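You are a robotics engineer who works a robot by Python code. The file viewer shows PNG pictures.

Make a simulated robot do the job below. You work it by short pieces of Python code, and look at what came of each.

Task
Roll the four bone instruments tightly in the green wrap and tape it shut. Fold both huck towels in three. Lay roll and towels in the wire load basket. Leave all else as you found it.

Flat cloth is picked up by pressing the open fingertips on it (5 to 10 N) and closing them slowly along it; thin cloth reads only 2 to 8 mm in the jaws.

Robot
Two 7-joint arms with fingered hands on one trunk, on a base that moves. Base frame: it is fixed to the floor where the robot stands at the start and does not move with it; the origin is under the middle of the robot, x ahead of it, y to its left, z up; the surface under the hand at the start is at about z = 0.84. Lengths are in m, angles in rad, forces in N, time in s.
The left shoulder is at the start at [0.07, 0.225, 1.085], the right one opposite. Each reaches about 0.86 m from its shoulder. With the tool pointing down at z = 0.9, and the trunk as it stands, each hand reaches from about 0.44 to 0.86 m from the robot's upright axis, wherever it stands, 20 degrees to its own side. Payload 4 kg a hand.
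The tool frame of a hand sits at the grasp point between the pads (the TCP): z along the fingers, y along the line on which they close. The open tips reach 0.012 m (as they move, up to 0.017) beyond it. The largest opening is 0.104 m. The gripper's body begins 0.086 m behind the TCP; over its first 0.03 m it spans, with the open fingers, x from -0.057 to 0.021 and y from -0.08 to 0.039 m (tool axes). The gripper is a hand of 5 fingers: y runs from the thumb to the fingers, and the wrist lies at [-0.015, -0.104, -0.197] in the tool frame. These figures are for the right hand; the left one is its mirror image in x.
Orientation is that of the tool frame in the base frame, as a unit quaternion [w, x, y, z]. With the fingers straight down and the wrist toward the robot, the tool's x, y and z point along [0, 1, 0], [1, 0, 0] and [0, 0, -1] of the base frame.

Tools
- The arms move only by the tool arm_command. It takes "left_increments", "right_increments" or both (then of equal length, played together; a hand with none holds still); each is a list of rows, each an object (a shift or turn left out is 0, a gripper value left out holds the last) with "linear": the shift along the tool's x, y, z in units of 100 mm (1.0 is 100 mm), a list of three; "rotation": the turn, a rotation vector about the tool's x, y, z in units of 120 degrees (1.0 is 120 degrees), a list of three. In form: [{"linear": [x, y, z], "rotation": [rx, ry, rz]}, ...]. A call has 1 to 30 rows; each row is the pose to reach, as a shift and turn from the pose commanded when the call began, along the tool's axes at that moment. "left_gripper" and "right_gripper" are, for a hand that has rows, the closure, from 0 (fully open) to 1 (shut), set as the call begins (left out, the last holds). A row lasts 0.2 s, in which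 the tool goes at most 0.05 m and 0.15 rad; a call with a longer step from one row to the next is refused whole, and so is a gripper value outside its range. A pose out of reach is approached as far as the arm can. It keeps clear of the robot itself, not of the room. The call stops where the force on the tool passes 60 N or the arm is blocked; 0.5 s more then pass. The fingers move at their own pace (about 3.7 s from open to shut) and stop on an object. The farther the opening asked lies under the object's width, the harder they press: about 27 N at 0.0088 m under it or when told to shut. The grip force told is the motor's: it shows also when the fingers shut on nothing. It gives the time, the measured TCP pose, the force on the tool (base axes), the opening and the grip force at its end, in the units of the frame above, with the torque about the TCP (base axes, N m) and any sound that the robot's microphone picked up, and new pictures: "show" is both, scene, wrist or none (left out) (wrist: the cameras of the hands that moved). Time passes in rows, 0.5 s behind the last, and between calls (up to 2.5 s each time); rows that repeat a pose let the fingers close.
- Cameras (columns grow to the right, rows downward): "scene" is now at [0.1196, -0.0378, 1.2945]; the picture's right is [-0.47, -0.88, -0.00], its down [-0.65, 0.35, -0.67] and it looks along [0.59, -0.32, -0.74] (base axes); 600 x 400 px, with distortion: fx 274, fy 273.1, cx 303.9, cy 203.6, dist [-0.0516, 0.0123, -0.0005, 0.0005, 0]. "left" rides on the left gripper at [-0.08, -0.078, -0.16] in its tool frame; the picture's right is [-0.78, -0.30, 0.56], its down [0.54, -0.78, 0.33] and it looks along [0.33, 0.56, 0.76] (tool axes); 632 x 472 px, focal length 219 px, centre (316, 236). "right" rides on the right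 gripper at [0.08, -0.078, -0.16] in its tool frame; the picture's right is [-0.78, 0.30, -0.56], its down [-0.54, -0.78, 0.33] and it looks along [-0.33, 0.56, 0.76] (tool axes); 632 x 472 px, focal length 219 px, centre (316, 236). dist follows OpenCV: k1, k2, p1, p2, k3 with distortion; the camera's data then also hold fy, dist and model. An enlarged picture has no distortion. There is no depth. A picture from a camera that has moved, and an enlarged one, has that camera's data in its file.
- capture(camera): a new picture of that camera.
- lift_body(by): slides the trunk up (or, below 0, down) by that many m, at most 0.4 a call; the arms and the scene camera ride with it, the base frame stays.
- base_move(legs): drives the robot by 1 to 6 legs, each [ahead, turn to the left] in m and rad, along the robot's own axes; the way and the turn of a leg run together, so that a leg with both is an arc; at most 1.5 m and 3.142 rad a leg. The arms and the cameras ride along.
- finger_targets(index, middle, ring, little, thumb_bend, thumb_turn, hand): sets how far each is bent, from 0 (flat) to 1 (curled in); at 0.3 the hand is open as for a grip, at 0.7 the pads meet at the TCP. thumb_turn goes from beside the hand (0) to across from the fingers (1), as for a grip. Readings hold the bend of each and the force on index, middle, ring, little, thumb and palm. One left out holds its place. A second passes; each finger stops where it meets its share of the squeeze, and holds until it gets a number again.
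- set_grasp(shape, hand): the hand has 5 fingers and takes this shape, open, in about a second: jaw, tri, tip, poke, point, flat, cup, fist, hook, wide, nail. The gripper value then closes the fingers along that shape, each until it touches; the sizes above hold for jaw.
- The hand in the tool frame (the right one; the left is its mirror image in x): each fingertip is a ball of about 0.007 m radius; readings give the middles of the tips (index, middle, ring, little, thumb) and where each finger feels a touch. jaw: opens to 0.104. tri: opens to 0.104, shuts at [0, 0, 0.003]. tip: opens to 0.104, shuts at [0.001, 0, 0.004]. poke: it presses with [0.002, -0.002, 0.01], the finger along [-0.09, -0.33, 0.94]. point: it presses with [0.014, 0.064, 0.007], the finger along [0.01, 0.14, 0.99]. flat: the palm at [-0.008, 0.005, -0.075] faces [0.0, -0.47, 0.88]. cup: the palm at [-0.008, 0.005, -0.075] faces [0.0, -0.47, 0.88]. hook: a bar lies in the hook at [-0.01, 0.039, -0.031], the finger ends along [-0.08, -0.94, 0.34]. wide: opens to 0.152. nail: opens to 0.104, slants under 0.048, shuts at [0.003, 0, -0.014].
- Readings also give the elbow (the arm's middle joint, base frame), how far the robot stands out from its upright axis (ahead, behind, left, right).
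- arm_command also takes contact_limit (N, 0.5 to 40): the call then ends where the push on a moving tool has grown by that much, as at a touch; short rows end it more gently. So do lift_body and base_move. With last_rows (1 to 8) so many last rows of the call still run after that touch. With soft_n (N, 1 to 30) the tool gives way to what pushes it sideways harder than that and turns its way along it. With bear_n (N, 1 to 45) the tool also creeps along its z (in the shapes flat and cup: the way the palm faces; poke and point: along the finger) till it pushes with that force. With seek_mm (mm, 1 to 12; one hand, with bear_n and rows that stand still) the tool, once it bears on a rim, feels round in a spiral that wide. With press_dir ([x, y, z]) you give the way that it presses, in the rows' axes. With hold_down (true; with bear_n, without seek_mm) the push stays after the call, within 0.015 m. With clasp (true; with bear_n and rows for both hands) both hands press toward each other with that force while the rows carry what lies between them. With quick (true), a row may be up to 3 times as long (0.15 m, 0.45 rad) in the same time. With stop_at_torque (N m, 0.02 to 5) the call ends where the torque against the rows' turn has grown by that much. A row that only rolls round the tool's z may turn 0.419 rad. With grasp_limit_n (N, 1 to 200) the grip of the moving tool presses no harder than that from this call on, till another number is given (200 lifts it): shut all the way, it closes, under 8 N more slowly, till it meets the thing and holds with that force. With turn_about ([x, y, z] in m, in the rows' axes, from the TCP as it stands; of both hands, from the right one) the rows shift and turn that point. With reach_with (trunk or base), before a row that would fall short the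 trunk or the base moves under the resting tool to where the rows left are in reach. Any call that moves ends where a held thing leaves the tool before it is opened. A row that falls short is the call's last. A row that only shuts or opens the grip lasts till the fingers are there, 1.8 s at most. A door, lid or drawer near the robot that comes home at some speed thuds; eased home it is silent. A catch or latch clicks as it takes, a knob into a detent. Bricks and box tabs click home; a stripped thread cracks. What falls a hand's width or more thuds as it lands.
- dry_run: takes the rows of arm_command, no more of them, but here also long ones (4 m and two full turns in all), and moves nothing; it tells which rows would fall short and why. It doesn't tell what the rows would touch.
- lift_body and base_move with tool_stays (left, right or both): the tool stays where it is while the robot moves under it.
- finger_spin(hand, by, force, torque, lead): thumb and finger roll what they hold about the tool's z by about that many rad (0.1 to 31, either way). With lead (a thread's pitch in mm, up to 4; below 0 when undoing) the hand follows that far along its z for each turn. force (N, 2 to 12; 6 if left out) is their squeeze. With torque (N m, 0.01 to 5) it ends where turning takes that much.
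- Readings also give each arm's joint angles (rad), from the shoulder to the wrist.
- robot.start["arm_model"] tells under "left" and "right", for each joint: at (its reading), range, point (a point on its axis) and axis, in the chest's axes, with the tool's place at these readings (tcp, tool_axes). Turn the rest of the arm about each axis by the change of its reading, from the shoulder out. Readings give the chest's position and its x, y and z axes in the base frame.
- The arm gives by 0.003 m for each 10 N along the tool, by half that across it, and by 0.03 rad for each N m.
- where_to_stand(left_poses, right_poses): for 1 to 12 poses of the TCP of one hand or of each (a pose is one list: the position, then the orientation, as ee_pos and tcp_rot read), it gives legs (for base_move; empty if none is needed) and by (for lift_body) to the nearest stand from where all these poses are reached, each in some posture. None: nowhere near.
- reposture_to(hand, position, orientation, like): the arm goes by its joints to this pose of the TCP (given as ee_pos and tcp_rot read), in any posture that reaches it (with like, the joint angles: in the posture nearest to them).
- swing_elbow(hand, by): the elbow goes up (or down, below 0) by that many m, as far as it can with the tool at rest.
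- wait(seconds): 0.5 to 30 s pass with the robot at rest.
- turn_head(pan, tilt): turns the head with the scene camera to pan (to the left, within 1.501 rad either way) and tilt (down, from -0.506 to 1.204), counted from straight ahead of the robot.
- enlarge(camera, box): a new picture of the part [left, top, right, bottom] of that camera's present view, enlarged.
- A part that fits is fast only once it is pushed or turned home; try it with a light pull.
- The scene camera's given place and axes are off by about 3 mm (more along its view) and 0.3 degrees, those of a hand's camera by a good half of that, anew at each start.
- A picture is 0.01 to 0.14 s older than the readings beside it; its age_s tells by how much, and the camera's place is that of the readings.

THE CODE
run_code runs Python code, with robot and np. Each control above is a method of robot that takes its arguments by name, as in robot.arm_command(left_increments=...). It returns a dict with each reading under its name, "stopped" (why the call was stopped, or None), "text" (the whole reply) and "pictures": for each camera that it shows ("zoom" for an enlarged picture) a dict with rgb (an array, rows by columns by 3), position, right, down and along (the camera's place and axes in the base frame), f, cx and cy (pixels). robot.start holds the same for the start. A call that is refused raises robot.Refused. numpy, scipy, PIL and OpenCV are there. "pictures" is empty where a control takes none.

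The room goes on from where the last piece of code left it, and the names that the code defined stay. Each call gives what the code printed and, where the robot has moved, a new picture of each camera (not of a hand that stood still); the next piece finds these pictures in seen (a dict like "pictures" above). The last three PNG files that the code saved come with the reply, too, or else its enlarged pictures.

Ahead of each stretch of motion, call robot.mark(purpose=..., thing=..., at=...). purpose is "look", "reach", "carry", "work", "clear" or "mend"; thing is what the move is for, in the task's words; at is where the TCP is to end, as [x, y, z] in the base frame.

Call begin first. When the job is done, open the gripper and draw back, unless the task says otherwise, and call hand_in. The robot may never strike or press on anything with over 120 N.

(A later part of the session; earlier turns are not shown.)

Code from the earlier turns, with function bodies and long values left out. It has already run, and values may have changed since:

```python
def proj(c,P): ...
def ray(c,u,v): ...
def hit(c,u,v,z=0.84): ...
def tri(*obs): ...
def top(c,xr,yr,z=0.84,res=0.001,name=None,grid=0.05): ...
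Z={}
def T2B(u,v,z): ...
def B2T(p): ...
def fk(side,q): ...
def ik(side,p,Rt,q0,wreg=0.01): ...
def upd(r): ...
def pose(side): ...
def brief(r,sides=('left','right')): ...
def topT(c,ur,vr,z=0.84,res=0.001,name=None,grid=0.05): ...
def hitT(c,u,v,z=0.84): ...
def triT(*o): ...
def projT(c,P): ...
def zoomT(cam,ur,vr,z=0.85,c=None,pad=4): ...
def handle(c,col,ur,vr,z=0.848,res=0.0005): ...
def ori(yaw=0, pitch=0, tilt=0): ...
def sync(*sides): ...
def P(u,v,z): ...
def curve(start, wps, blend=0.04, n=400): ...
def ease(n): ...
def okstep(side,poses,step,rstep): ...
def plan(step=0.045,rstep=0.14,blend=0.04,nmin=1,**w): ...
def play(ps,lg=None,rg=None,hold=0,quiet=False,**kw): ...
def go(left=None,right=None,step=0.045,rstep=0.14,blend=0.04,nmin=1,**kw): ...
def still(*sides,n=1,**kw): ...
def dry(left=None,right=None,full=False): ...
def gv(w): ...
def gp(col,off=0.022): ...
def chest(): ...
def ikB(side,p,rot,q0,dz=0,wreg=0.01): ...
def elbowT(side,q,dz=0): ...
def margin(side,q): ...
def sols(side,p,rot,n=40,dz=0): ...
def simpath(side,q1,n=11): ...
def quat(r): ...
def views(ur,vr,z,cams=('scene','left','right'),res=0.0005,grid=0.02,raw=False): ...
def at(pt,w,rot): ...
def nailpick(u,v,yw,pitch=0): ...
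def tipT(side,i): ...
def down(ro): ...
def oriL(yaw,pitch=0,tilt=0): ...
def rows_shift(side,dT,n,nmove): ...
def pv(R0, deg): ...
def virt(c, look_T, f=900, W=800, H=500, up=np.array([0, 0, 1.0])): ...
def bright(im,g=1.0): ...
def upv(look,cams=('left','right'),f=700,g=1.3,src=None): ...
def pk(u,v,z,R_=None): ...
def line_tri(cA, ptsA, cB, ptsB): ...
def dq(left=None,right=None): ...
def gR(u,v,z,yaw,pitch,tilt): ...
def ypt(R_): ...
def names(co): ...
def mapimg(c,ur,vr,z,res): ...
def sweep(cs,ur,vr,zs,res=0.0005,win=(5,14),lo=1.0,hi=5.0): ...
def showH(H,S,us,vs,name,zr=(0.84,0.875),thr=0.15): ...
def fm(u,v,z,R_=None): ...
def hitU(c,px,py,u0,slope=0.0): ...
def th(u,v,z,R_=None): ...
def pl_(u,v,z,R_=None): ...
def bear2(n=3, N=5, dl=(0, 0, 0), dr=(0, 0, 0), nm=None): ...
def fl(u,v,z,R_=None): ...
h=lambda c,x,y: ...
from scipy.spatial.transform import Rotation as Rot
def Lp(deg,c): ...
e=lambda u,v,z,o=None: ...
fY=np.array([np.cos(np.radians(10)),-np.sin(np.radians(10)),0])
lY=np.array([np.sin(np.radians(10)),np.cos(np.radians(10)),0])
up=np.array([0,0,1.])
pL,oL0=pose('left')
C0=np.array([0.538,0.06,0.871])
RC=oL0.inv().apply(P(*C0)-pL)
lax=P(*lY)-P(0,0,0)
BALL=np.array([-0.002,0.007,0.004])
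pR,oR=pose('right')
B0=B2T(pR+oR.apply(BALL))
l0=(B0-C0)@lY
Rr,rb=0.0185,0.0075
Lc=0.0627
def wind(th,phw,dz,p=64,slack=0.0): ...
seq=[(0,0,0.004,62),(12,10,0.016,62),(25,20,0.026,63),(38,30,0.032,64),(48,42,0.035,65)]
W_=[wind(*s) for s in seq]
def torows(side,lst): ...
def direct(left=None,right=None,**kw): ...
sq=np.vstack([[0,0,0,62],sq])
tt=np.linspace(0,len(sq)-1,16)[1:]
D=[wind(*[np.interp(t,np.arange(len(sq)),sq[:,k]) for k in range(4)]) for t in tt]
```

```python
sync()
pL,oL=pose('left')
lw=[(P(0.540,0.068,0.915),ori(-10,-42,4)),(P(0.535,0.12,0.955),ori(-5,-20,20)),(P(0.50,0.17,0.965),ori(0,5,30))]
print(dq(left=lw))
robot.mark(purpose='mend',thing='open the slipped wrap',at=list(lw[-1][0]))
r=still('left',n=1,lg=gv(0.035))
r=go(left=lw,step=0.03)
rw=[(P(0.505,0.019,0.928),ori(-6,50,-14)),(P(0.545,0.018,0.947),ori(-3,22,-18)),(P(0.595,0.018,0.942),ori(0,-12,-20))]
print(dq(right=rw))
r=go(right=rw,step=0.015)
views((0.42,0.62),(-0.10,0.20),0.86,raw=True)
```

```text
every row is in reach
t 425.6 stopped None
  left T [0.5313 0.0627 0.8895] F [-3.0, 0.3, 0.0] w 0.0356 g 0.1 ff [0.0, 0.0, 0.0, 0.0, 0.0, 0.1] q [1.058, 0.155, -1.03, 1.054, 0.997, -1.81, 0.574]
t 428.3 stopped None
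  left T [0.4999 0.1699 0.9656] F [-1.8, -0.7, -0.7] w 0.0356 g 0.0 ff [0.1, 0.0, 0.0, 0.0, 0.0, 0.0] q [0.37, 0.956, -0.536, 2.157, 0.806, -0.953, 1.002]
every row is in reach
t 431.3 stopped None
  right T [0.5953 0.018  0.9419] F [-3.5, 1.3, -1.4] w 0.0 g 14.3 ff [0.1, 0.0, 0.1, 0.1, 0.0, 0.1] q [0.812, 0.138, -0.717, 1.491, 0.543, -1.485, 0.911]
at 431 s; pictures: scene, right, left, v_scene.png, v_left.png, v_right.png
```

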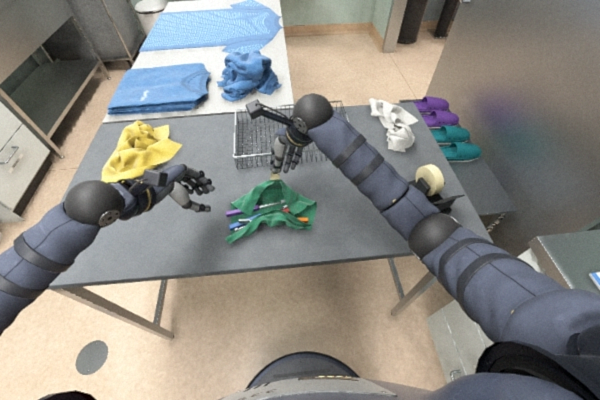

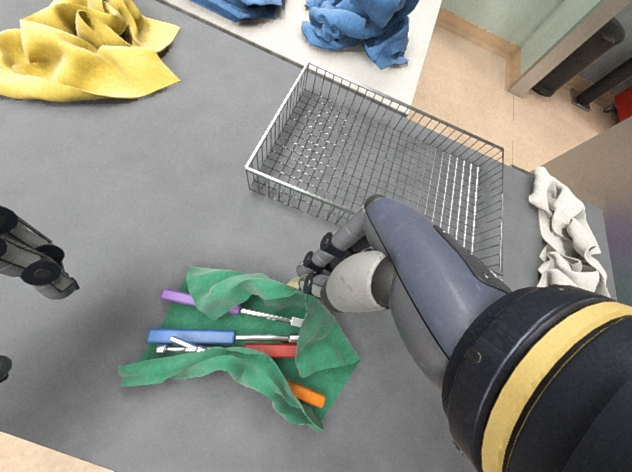

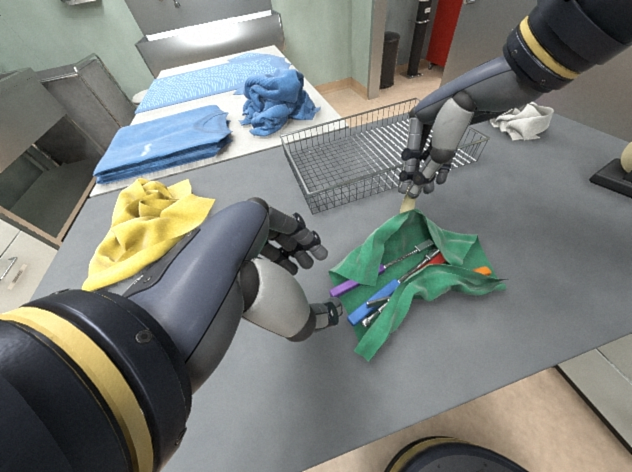

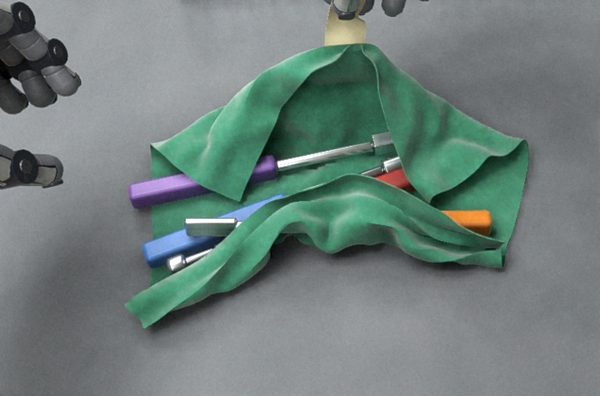

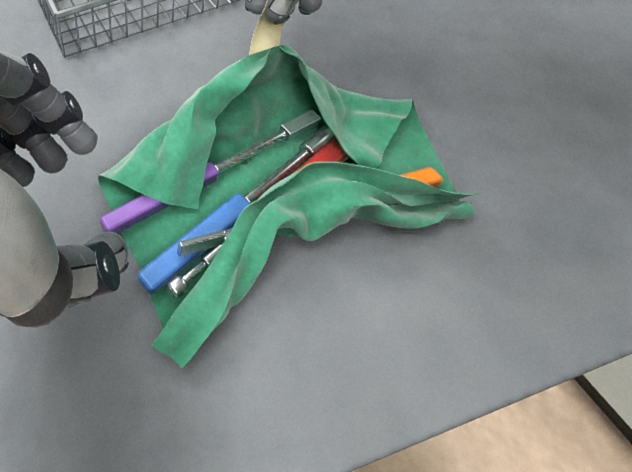

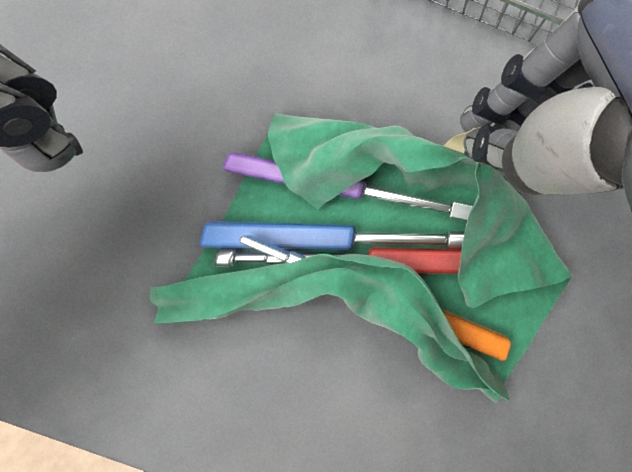

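```python
sync()
views((0.42,0.62),(-0.10,0.20),0.86,raw=True)
topT(Z['scene'],(0.42,0.62),(-0.11,0.19),z=0.852,res=0.0004,name='t_scene.png',grid=0.02)
topT(Z['left'],(0.42,0.62),(-0.11,0.19),z=0.852,res=0.0004,name='t_left.png',grid=0.02)
topT(Z['right'],(0.42,0.62),(-0.11,0.19),z=0.852,res=0.0004,name='t_right.png',grid=0.02)
```

```text
at 431 s; pictures: t_scene.png, t_left.png, t_right.png
```

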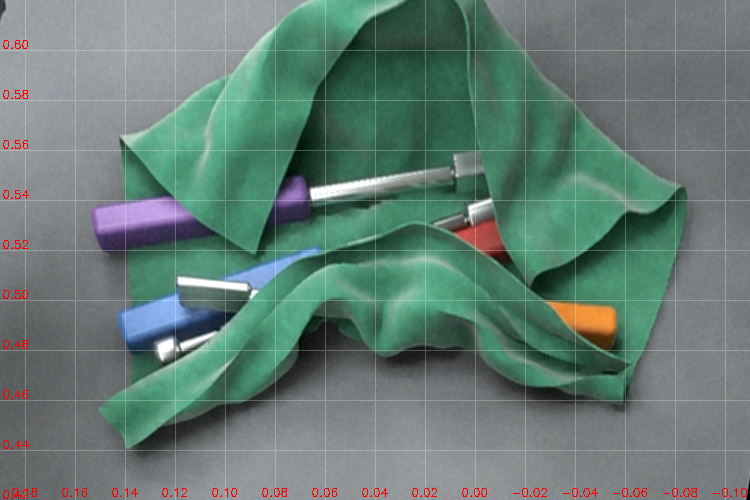

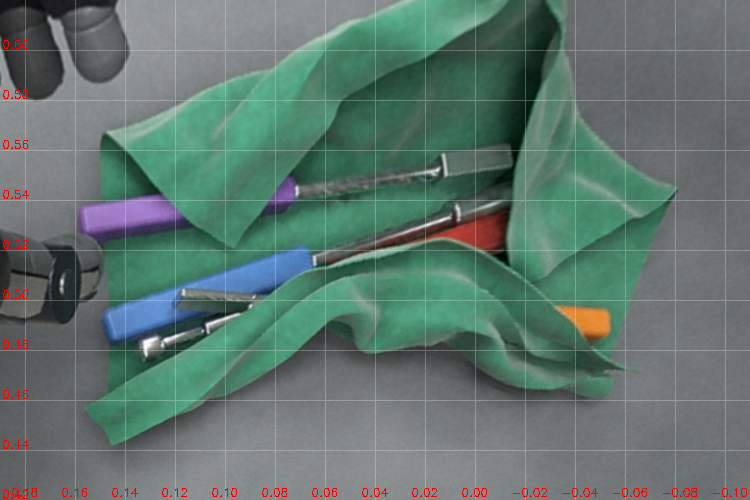

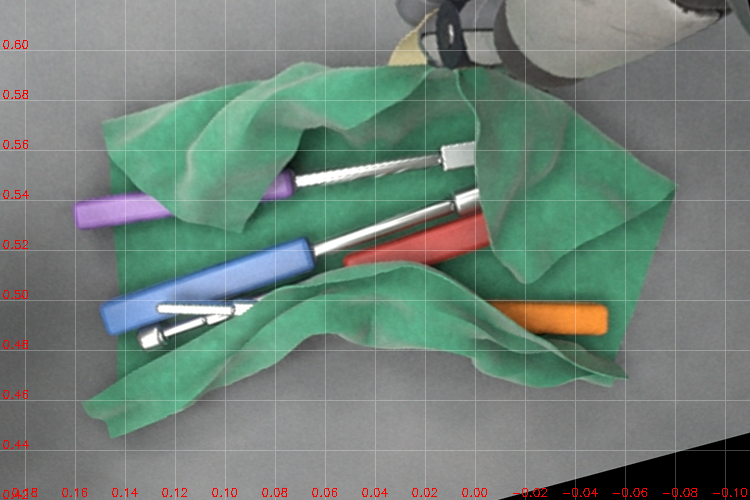

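```python
rw=[(P(0.622,0.018,0.922),ori(0,-12,-14)),(P(0.643,0.018,0.892),ori(0,-12,-8))]
print(dq(right=rw))
robot.mark(purpose='mend',thing='lay the wrap open',at=list(rw[-1][0]))
r=go(right=rw,step=0.012,contact_limit=7)
views((0.42,0.70),(-0.11,0.19),0.86,raw=True)
```

```text
every row is in reach
t 434.5 stopped None
  right T [0.6433 0.0174 0.8926] F [-1.8, -0.3, -1.8] w 0.0 g 14.0 ff [0.0, 0.1, 0.0, 0.0, 0.0, 0.1] q [0.935, 0.019, -0.824, 1.112, 0.45, -1.386, 0.787]
at 435 s; pictures: scene, right, v_scene.png, v_left.png, v_right.png
```

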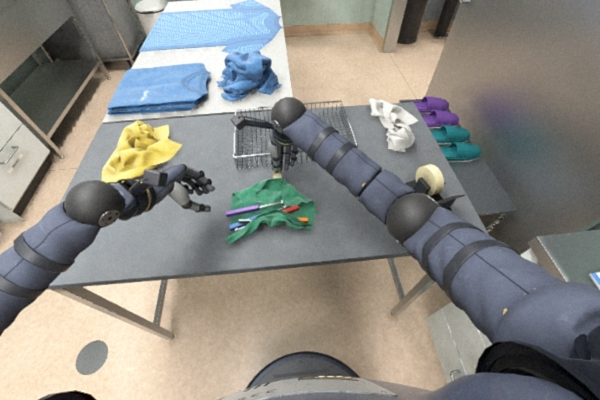

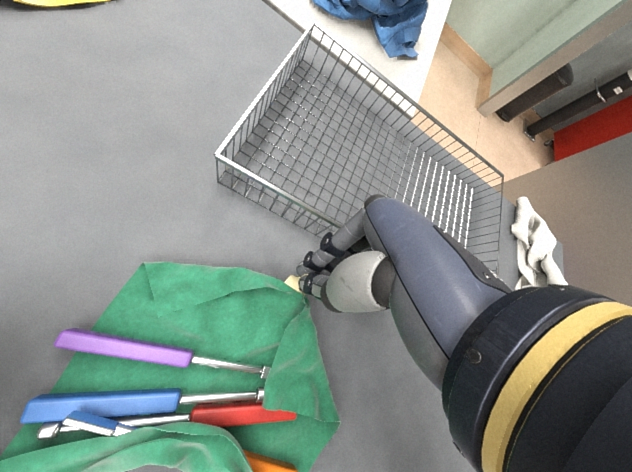

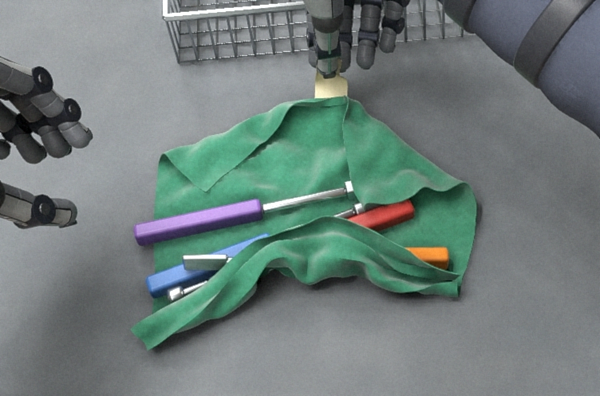

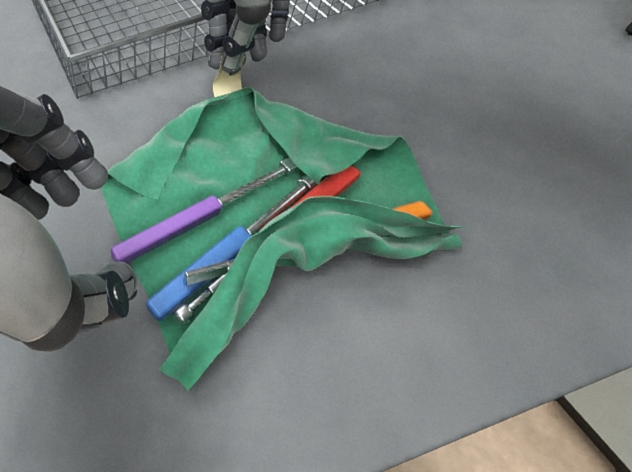

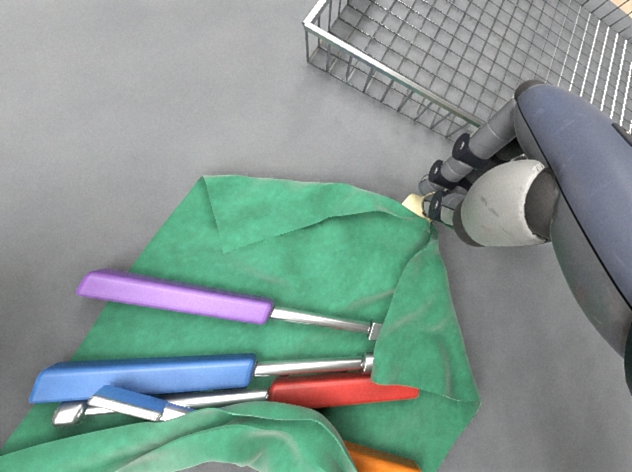

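```python
S_,L_,R_=Z['scene'],Z['left'],Z['right']
print('T left corner',triT((S_,206,191),(L_,158,199),(R_,222,250)))
print('T left fold',triT((S_,160,154),(L_,103,174),(R_,203,177)))
print('T right corner',triT((S_,366,205),(L_,318,180),(R_,372,382)))
print('T right fold',triT((S_,473,184),(L_,403,139),(R_,478,403)))
print('T edge at tape R',triT((S_,348,97),(L_,250,88)))
print('F left a',triT((S_,131,331),(L_,162,371)))
print('F left b',triT((S_,150,350),(L_,188,390)))
print('F right a',triT((S_,460,276),(L_,461,227)))
print('F right b',triT((S_,459,297),(L_,460,248)))
print('F mid top',triT((S_,335,217),(L_,318,197)))
views((0.43,0.60),(-0.10,0.03),0.855,raw=True,cams=('scene','left'))
```

```text
T left corner (array([0.5664, 0.1104, 0.844 ]), array([0.0036, 0.0007, 0.0042]))
T left fold (array([0.5991, 0.1422, 0.8499]), array([0.003 , 0.0004, 0.0027]))
T right corner (array([ 0.5335, -0.0019,  0.8543]), array([0.0032, 0.0015, 0.0022]))
T right fold (array([ 0.5414, -0.0769,  0.8562]), array([0.0034, 0.0009, 0.0028]))
T edge at tape R (array([0.6258, 0.0018, 0.8641]), array([0.0002, 0.0002]))
F left a (array([0.4573, 0.153 , 0.8449]), array([0.0018, 0.0018]))
F left b (array([0.4445, 0.1418, 0.8402]), array([0.0024, 0.0024]))
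F right a (array([ 0.4724, -0.062 ,  0.8521]), array([0.0009, 0.0009]))
F right b (array([ 0.4635, -0.0605,  0.84  ]), array([0.0011, 0.0011]))
F mid top (array([0.5165, 0.0165, 0.8687]), array([0.0008, 0.0008]))
at 435 s; pictures: v_scene.png, v_left.png
```

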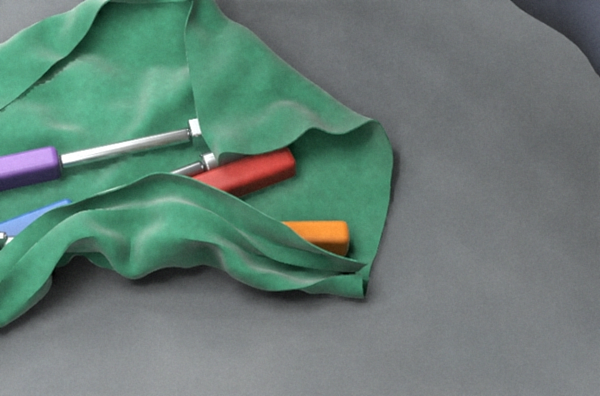

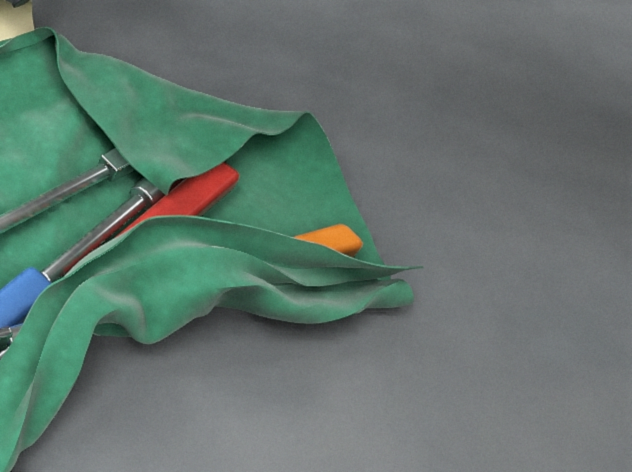

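```python
robot.mark(purpose='mend',thing='lay the tape tab down',at=list(P(0.648,0.018,0.868)))
r=go(right=[(P(0.648,0.018,0.870),ori(0,6,-4))],step=0.012,contact_limit=7)
r=still('right',n=1,rg=gv(0.018))
r=go(right=[(P(0.650,0.018,0.895),ori(0,6,-4)),(P(0.62,0.01,0.925),ori(0,6,-12))],step=0.015)
views((0.50,0.70),(-0.11,0.15),0.86,raw=True)
```

```text
t 435.9 stopped None
  right T [0.6475 0.0174 0.8697] F [-1.6, 0.7, -0.6] w 0.0 g 14.2 ff [0.0, 0.1, 0.1, 0.0, 0.0, 0.0] q [0.803, 0.087, -0.944, 1.299, 0.136, -1.216, 0.941]
t 436.6 stopped None
  right T [0.6483 0.0186 0.8707] F [-2.2, 0.0, -1.1] w 0.0104 g 0.0 ff [0.0, 0.0, 0.0, 0.1, 0.0, 0.0] q [0.803, 0.086, -0.946, 1.3, 0.127, -1.215, 0.944]
t 438.4 stopped None
  right T [0.6202 0.0088 0.9238] F [-0.2, 2.0, -1.9] w 0.016 g 0.1 ff [0.1, 0.0, 0.1, 0.0, 0.0, 0.0] q [0.764, 0.197, -0.866, 1.569, 0.246, -1.293, 0.96]
at 438 s; pictures: scene, right, v_scene.png, v_left.png, v_right.png
```

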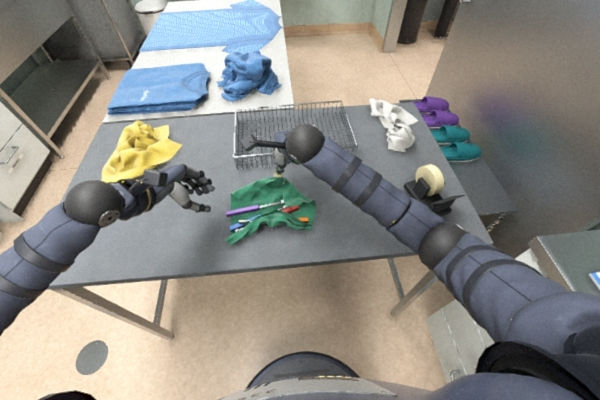

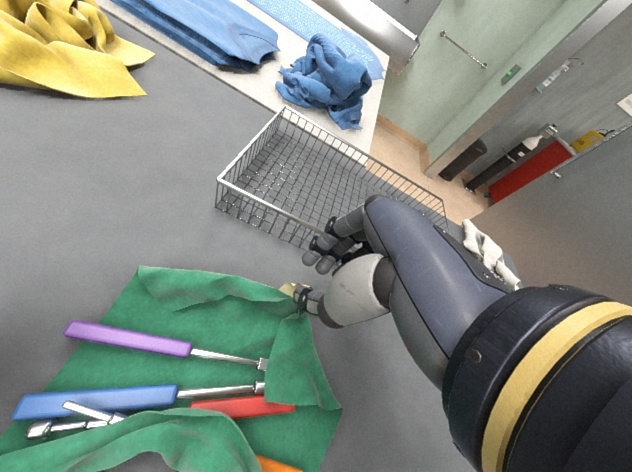

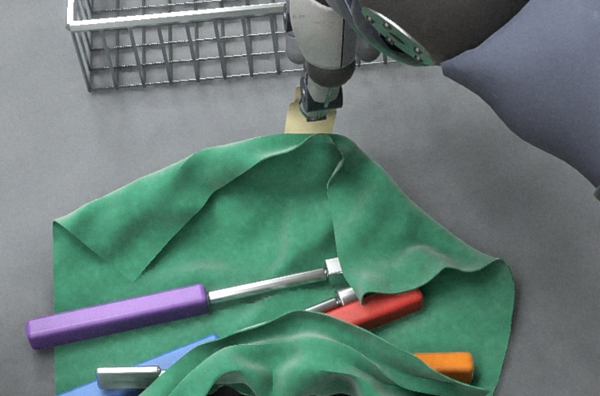

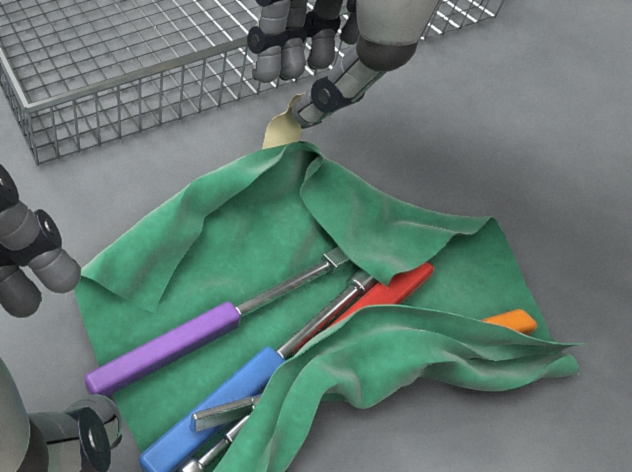

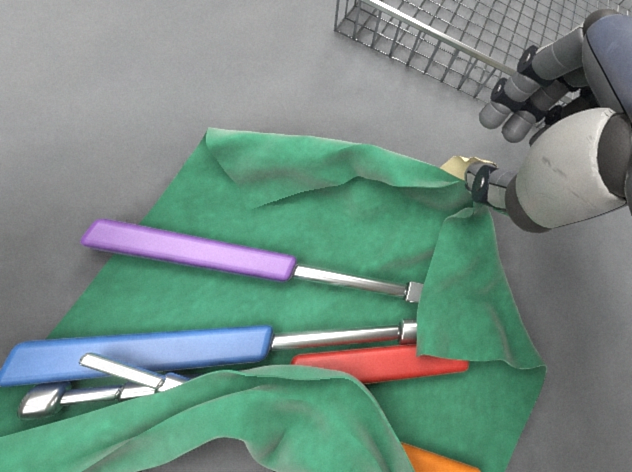

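```python
t=tipT('right',4); print(t)
views((t[0]-0.03,t[0]+0.04),(t[1]-0.04,t[1]+0.04),t[2]-0.02,raw=True)
```

```text
[0.6032 0.0096 0.919 ]
at 438 s; pictures: v_scene.png, v_left.png, v_right.png
```

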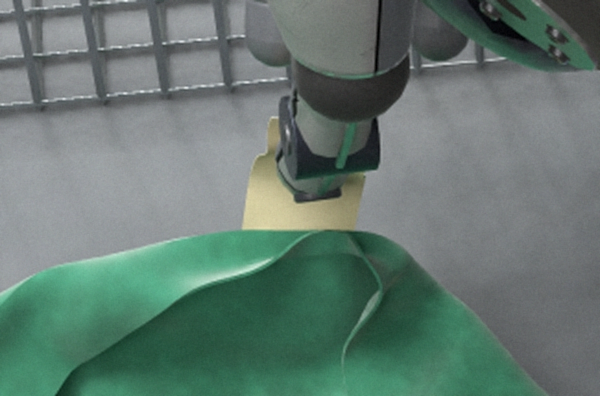

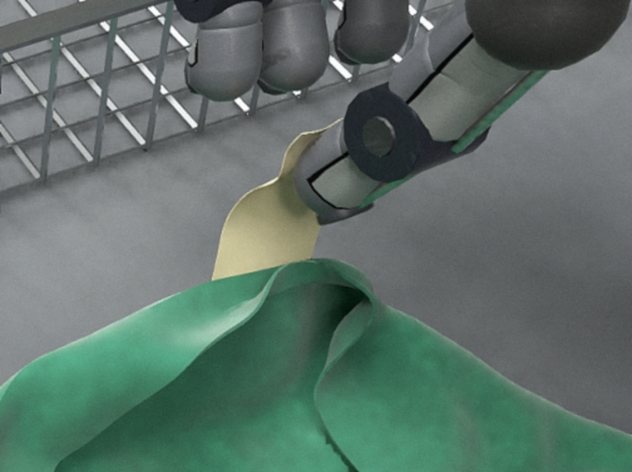

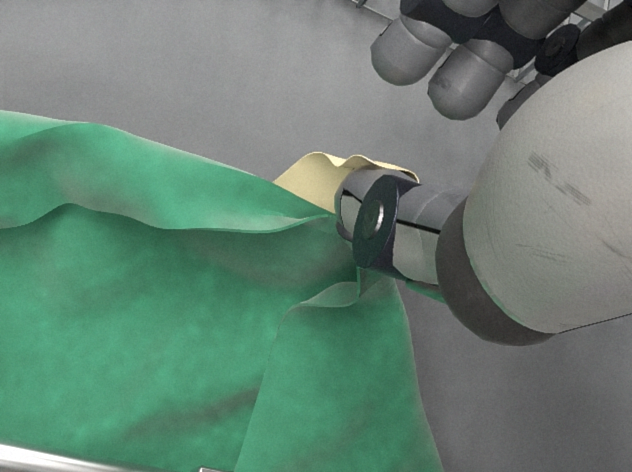

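```python
robot.mark(purpose='mend',thing='pin the wrap to free the thumb from the tape',at=list(P(0.588,0.04,0.85)))
upd(robot.set_grasp(shape='poke',hand='left')); sync()
PKL=np.array([-0.002,-0.002,0.003]); PKR=np.array([0.002,-0.002,0.003])   # ball centres
OPL=ori(-10,22,35)
pl_=lambda u,v,z,o=None:at(PKL,P(u,v,z),OPL if o is None else o)
lw=[pl_(0.565,0.09,0.90),pl_(0.586,0.042,0.858)]
rw=[(P(0.635,0.014,0.905),ori(0,-5,-15)),(P(0.650,0.016,0.890),ori(0,-8,-15))]
print(dq(left=lw,right=rw))
r=go(left=lw,right=rw,step=0.03)
views((0.52,0.69),(-0.06,0.12),0.86,raw=True)
```

```text
every row is in reach
t 442.0 stopped None
  left T [0.5891 0.0445 0.8602] F [-1.1, -0.9, -0.2] w 0.0 g 0.1 ff [0.0, 0.0, 0.0, 0.0, 0.1, 0.0] q [0.443, 0.529, -0.789, 1.597, 0.696, -0.391, 0.588]
  right T [0.65   0.0171 0.8904] F [-3.2, 0.9, 1.0] w 0.016 g 0.1 ff [0.0, 0.1, 0.0, 0.0, 0.0, 0.0] q [0.874, 0.082, -0.796, 1.189, 0.485, -1.26, 0.808]
at 442 s; pictures: scene, right, left, v_scene.png, v_left.png, v_right.png
```

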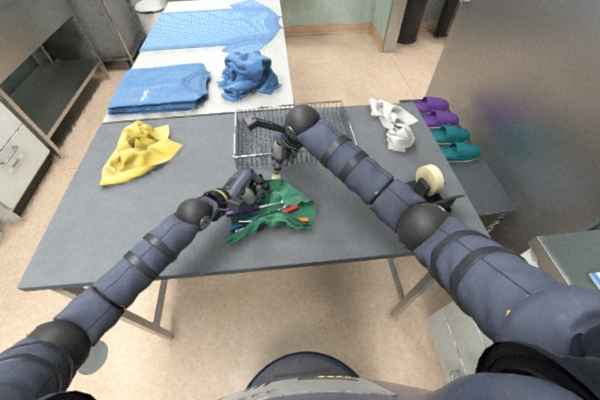

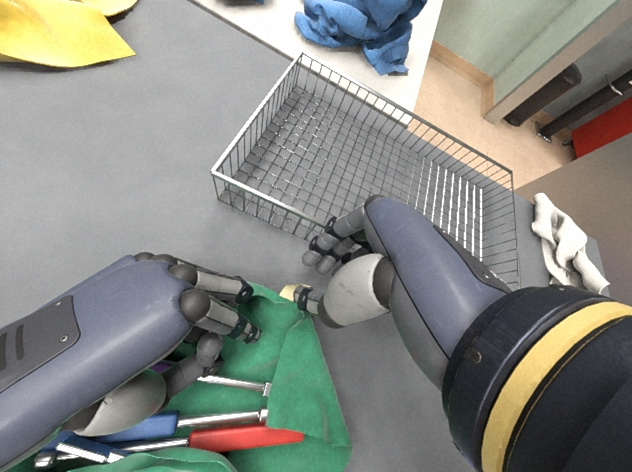

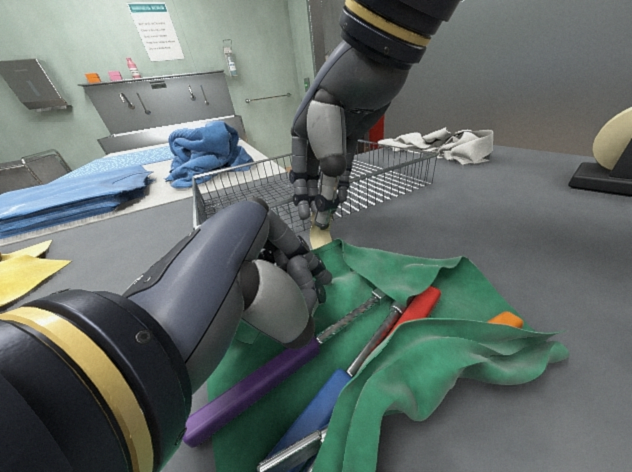

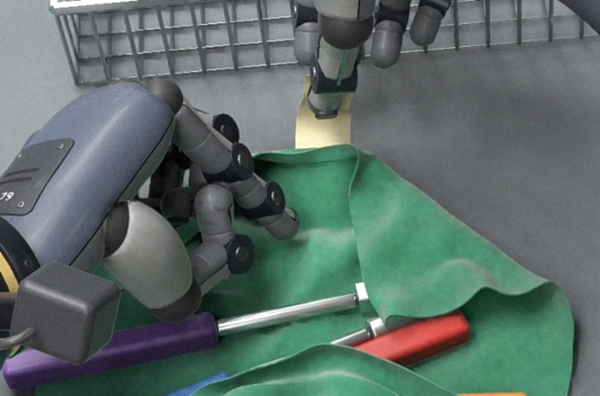

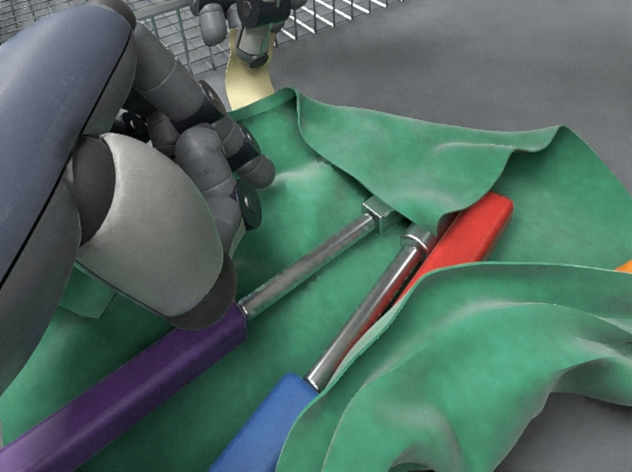

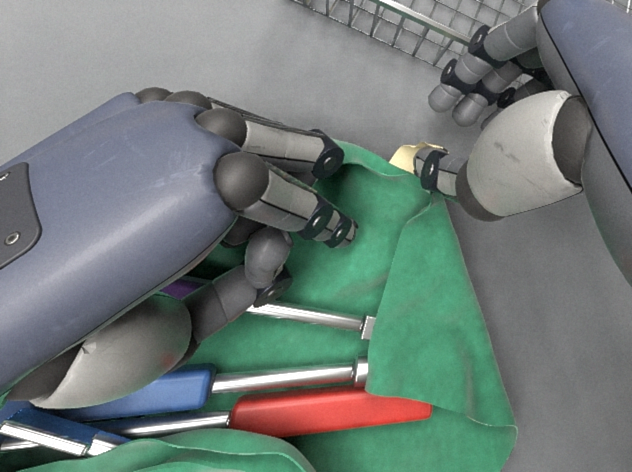

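```python
OPL=ori(-10,10,28)
print(dq(left=[pl_(0.590,0.038,0.853)]))
r=go(left=[pl_(0.590,0.038,0.853)],step=0.01)
r=still('left',n=4,bear_n=6,hold_down=True,press_dir=list(down(OPL)))
print(tipT('left',0))
rw=[(P(0.652,0.016,0.905),ori(0,-18,-15)),(P(0.650,0.012,0.925),ori(0,-28,-15))]
print(dq(right=rw))
r=go(right=rw,step=0.006,rstep=0.06)
brief(r)
views((0.52,0.69),(-0.06,0.12),0.87,raw=True)
```

```text
every row is in reach
t 442.8 stopped None
  left T [0.5918 0.0411 0.8546] F [-2.8, -0.9, 2.3] w 0.0 g 0.0 ff [0.0, 0.0, 0.0, 0.0, 0.0, 0.0] q [0.538, 0.469, -0.792, 1.59, 0.649, -0.731, 0.677]
t 444.0 stopped None
  left T [0.5924 0.0412 0.8499] F [-1.5, 0.5, 2.7] w 0.0 g 0.0 ff [1.5, 0.1, 0.0, 0.0, 0.1, 0.1] q [0.527, 0.461, -0.791, 1.585, 0.616, -0.723, 0.684]
[0.5934 0.0381 0.8482]
every row is in reach
t 446.1 stopped None
  right T [0.6501 0.0123 0.925 ] F [-0.7, 1.5, -3.3] w 0.0192 g 0.0 ff [0.0, 0.0, 0.1, 0.0, 0.1, 0.0] q [1.136, -0.031, -0.789, 0.763, 0.78, -1.463, 0.689]
t 446.1 stopped None
  left T [0.5924 0.0415 0.8498] F [-0.4, -0.3, 6.1] w 0.0 g 0.0 ff [3.6, 0.0, 0.1, 0.1, 0.1, 0.1] q [0.527, 0.461, -0.789, 1.585, 0.618, -0.719, 0.684]
  right T [0.6501 0.0123 0.925 ] F [-0.7, 1.5, -3.3] w 0.0192 g 0.0 ff [0.0, 0.0, 0.1, 0.0, 0.1, 0.0] q [1.136, -0.031, -0.789, 0.763, 0.78, -1.463, 0.689]
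at 446 s; pictures: scene, right, left, v_scene.png, v_left.png, v_right.png
```

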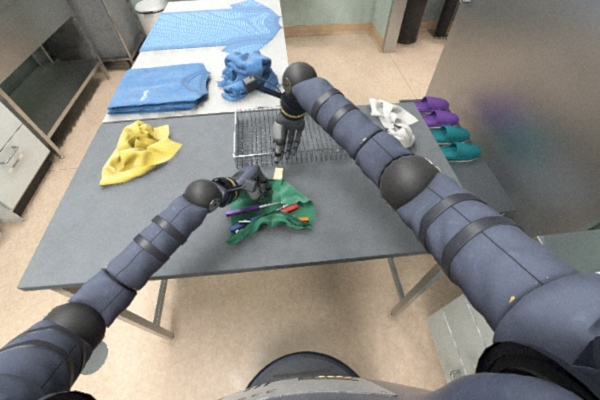

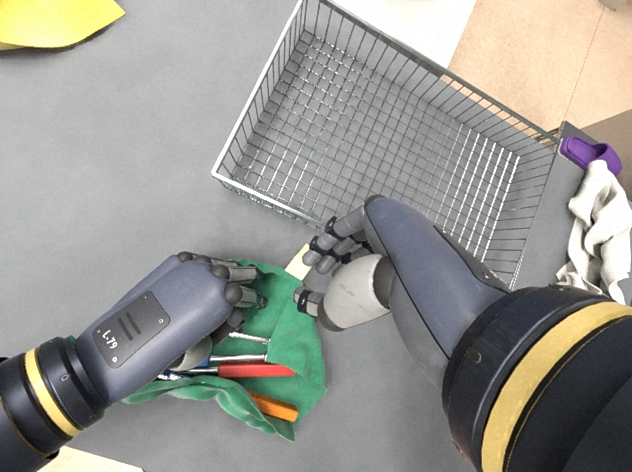

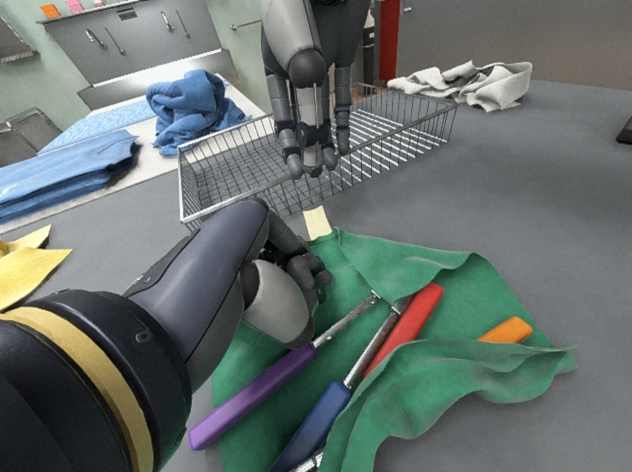

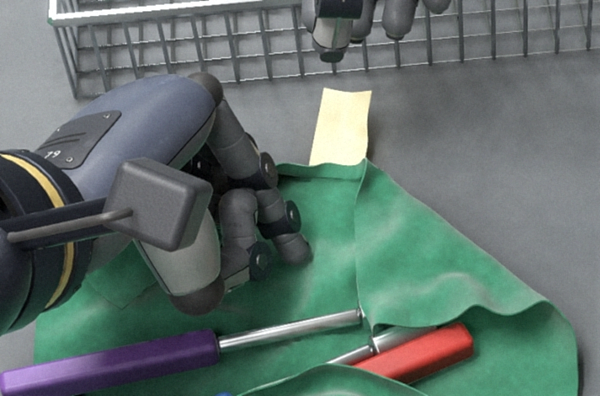

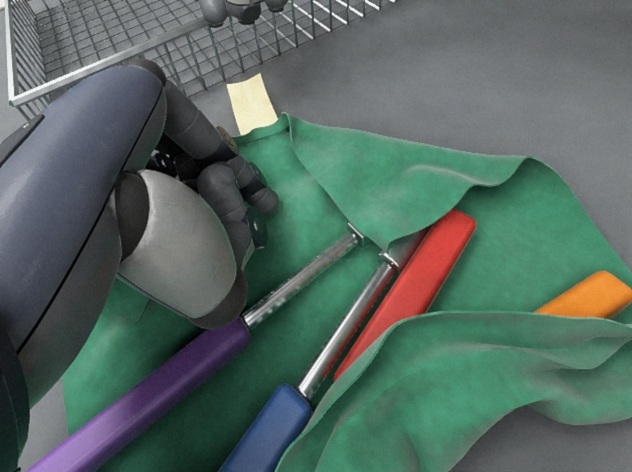

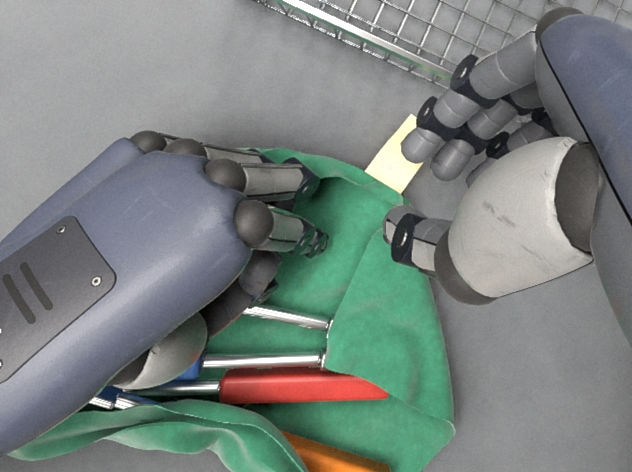

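```python
S_,L_,R_=Z['scene'],Z['left'],Z['right']
print('T edge', line_tri(S_,[(361,180),(357,215),(356,260),(362,300),(371,330)],L_,[(286,114),(289,135),(300,162),(325,195),(355,228),(386,251)]))
print('side edge', line_tri(S_,[(410,328),(450,316),(480,298),(500,308),(530,305),(548,301)],L_,[(386,251),(415,235),(445,212),(470,186),(495,186),(510,176),(527,158)]))
print('tape',triT((S_,324,89),(L_,227,84)),triT((S_,371,92),(L_,261,73)))
print('red end',triT((S_,470,335),(L_,470,220)))
```

```text
T edge [[0.6293 0.004  0.844  0.    ]
 [0.6152 0.007  0.8373 0.0001]
 [0.5893 0.0088 0.8386 0.    ]
 [0.5685 0.0074 0.8377 0.0002]
 [0.5513 0.0045 0.8393 0.    ]]
side edge [[ 0.5394 -0.0116  0.8551  0.0001]
 [ 0.5411 -0.0281  0.8588  0.0001]
 [ 0.5312 -0.0397  0.8826  0.    ]
 [ 0.5354 -0.0479  0.869   0.0001]
 [ 0.539  -0.0604  0.8645  0.    ]
 [ 0.5422 -0.0679  0.8602  0.002 ]]
tape (array([0.6819, 0.0185, 0.8496]), array([0.0016, 0.0016])) (array([ 0.6741, -0.003 ,  0.8531]), array([0.0011, 0.0011]))
red end (array([ 0.5369, -0.0348,  0.8473]), array([0.0019, 0.0019]))
at 446 s; pictures: none, as the robot has not moved
```

```python
OPR=ori(5,22,-18)
pr_=lambda u,v,z,o=None:at(PKR,P(u,v,z),OPR if o is None else o)
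rw=[(P(0.60,-0.03,0.935),ori(0,-10,-18)),pr_(0.525,-0.058,0.905)]
print(dq(right=rw+[pr_(0.520,-0.055,0.852),pr_(0.625,-0.088,0.852)]))
robot.mark(purpose='mend',thing='unfold the wrap corner',at=list(pr_(0.625,-0.088,0.852)[0]))
r=go(right=rw,step=0.04)
upd(robot.set_grasp(shape='poke',hand='right')); sync()
r=go(right=[pr_(0.519,-0.055,0.862),pr_(0.522,-0.055,0.8515)],step=0.02)
print(tipT('right',0)); brief(r)
views((0.48,0.66),(-0.11,0.04),0.855,raw=True)
```

```text
every row is in reach
t 448.2 stopped None
  right T [ 0.5262 -0.0615  0.9081] F [-1.2, 0.2, -0.5] w 0.0192 g 0.0 ff [0.1, 0.0, 0.1, 0.1, 0.1, 0.1] q [0.37, 0.581, -0.82, 2.054, 0.038, -0.941, 1.058]
t 450.9 stopped None
  right T [ 0.5233 -0.0573  0.8544] F [-1.1, 2.7, 0.8] w 0.0 g 0.0 ff [0.0, 0.0, 0.0, 0.0, 0.0, 0.0] q [0.281, 0.532, -0.827, 1.937, -0.082, -0.815, 1.086]
[ 0.5237 -0.0549  0.8525]
t 450.9 stopped None
  left T [0.5915 0.0411 0.8492] F [-2.6, -0.2, 5.2] w 0.0 g 0.0 ff [4.4, 0.0, 0.0, 0.0, 0.0, 0.0] q [0.524, 0.461, -0.789, 1.587, 0.616, -0.717, 0.684]
  right T [ 0.5233 -0.0573  0.8544] F [-1.1, 2.7, 0.8] w 0.0 g 0.0 ff [0.0, 0.0, 0.0, 0.0, 0.0, 0.0] q [0.281, 0.532, -0.827, 1.937, -0.082, -0.815, 1.086]
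at 451 s; pictures: scene, right, v_scene.png, v_left.png, v_right.png
```

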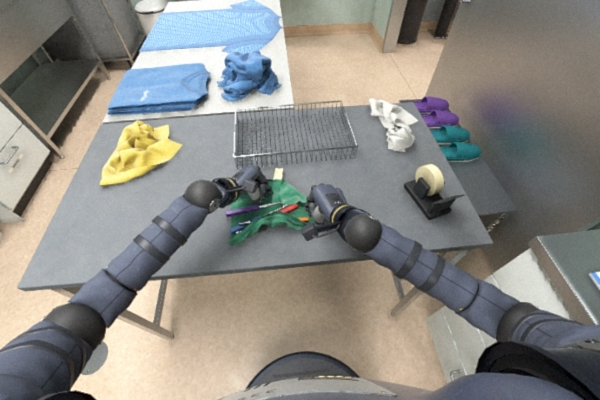

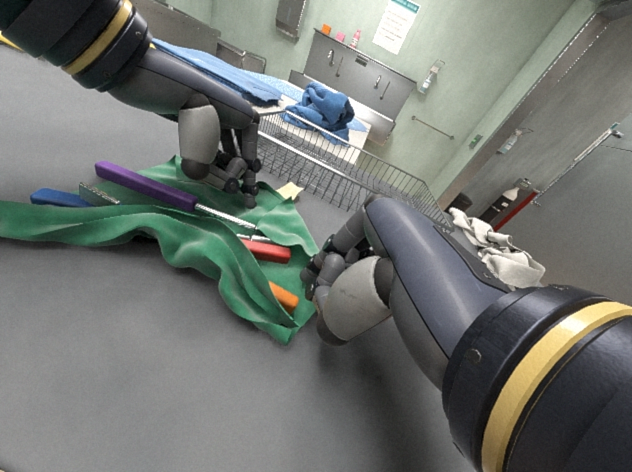

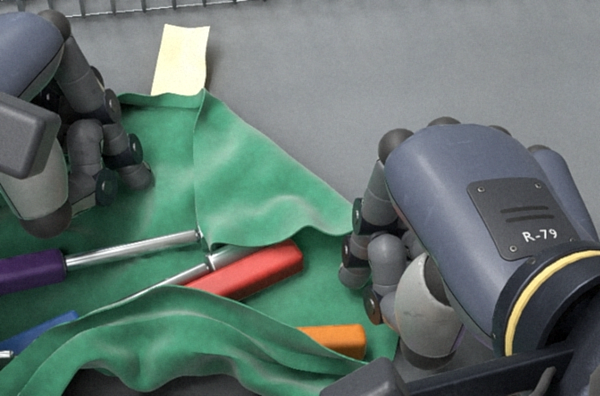

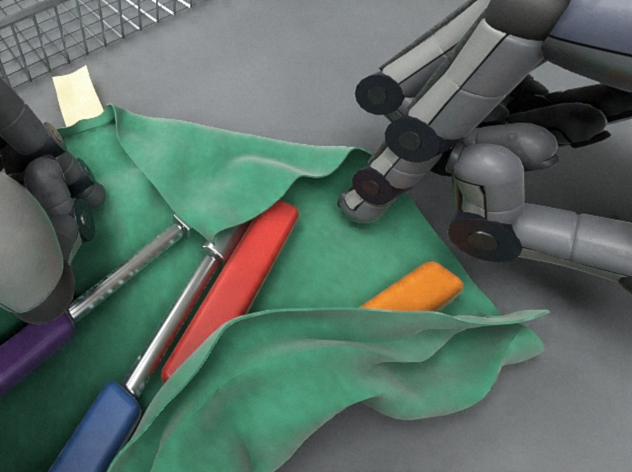

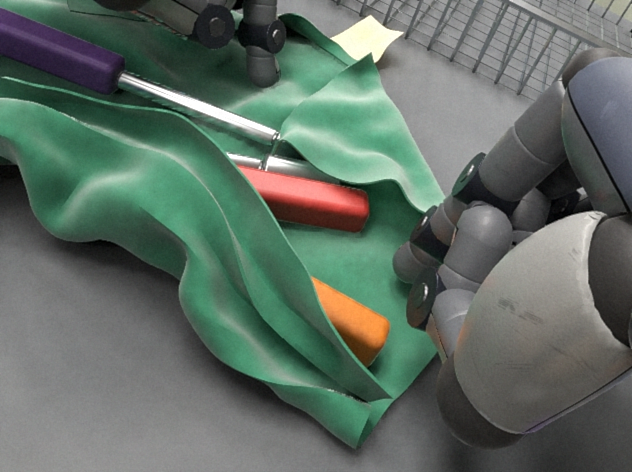

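```python
O2=ori(-5,25,-12)
rw=[pr_(0.548,-0.053,0.8495),pr_(0.580,-0.052,0.851,O2),pr_(0.612,-0.068,0.852,O2),pr_(0.630,-0.095,0.852,O2)]
print(dq(right=rw))
r=go(right=rw,step=0.012)
views((0.46,0.68),(-0.14,0.16),0.85,raw=True)
```

```text
every row is in reach
t 454.8 stopped None
  right T [ 0.631  -0.0976  0.8547] F [-3.0, 1.3, -1.2] w 0.0 g 0.2 ff [0.1, 0.1, 0.1, 0.0, 0.1, 0.0] q [0.433, 0.382, -0.756, 1.634, -0.195, -0.848, 1.096]
at 455 s; pictures: scene, right, v_scene.png, v_left.png, v_right.png
```

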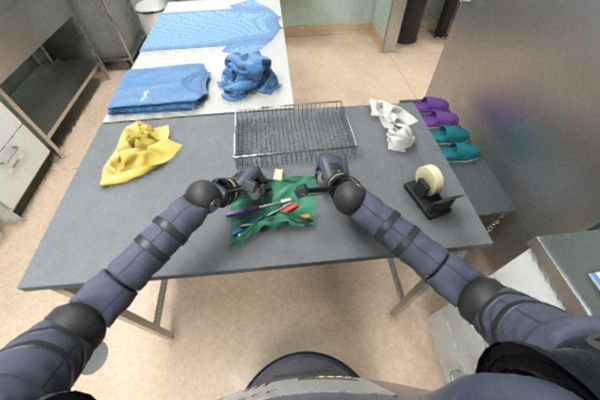

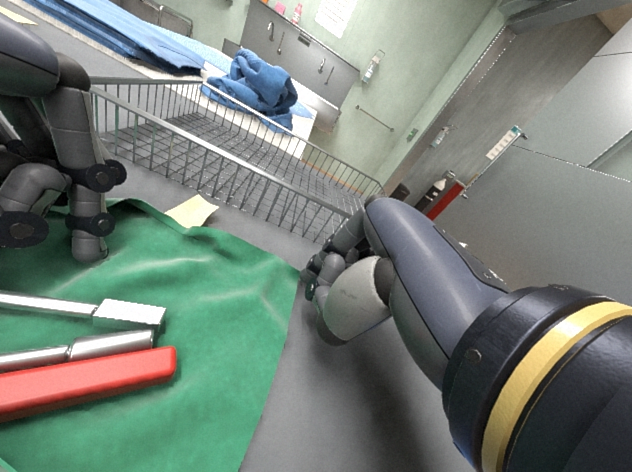

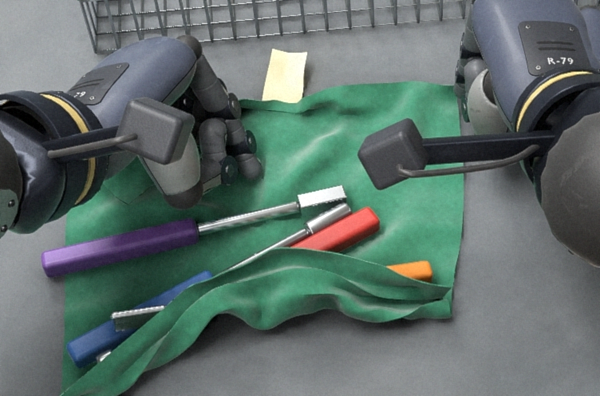

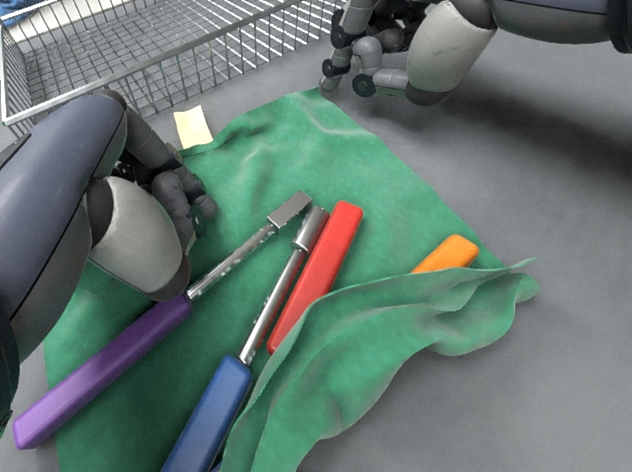

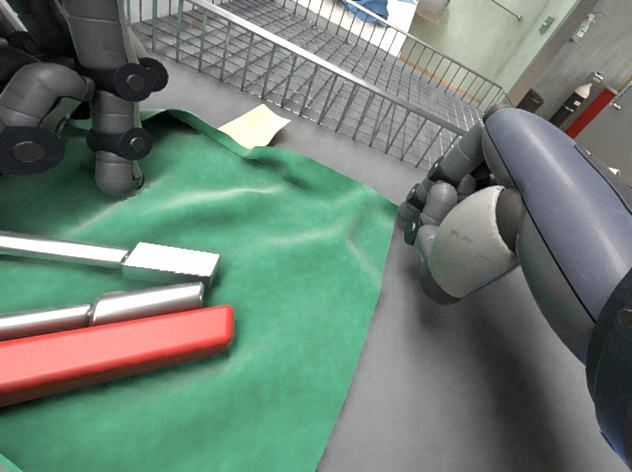

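```python
r=go(right=[pr_(0.625,-0.085,0.862,O2),pr_(0.619,-0.072,0.858,O2),pr_(0.619,-0.072,0.8505,O2)],step=0.015)
r=still('right',n=4,bear_n=5,hold_down=True,press_dir=list(down(O2)))
O3=ori(-10,14,16)
lw=[pl_(0.592,0.045,0.8505),pl_(0.594,0.072,0.8497,O3),pl_(0.606,0.105,0.850,O3),pl_(0.628,0.135,0.851,O3),pl_(0.648,0.158,0.852,O3)]
print(dq(left=lw))
robot.mark(purpose='mend',thing='unfold the wrap corner',at=list(lw[-1][0]))
r=go(left=lw,step=0.012)
print(tipT('left',0))
views((0.42,0.68),(-0.12,0.18),0.85,raw=True)
```

```text
t 455.9 stopped None
  right T [ 0.6191 -0.074   0.8541] F [-1.3, 0.1, 2.1] w 0.0 g 0.0 ff [0.0, 0.1, 0.1, 0.1, 0.0, 0.0] q [0.421, 0.342, -0.784, 1.655, -0.251, -0.894, 1.122]
t 457.2 stopped None
  right T [ 0.6194 -0.0753  0.85  ] F [-2.8, 1.0, 1.2] w 0.0 g 0.1 ff [0.1, 0.0, 0.0, 0.0, 0.0, 0.0] q [0.417, 0.342, -0.782, 1.642, -0.257, -0.88, 1.126]
every row is in reach
t 461.1 stopped None
  left T [0.6499 0.161  0.8532] F [-3.0, -1.6, 1.4] w 0.0 g 0.1 ff [0.0, 0.0, 0.0, 0.1, 0.0, 0.0] q [0.63, 0.607, -0.789, 1.454, 0.737, -0.663, 0.476]
[0.6501 0.1579 0.8515]
at 461 s; pictures: scene, right, left, v_scene.png, v_left.png, v_right.png
```

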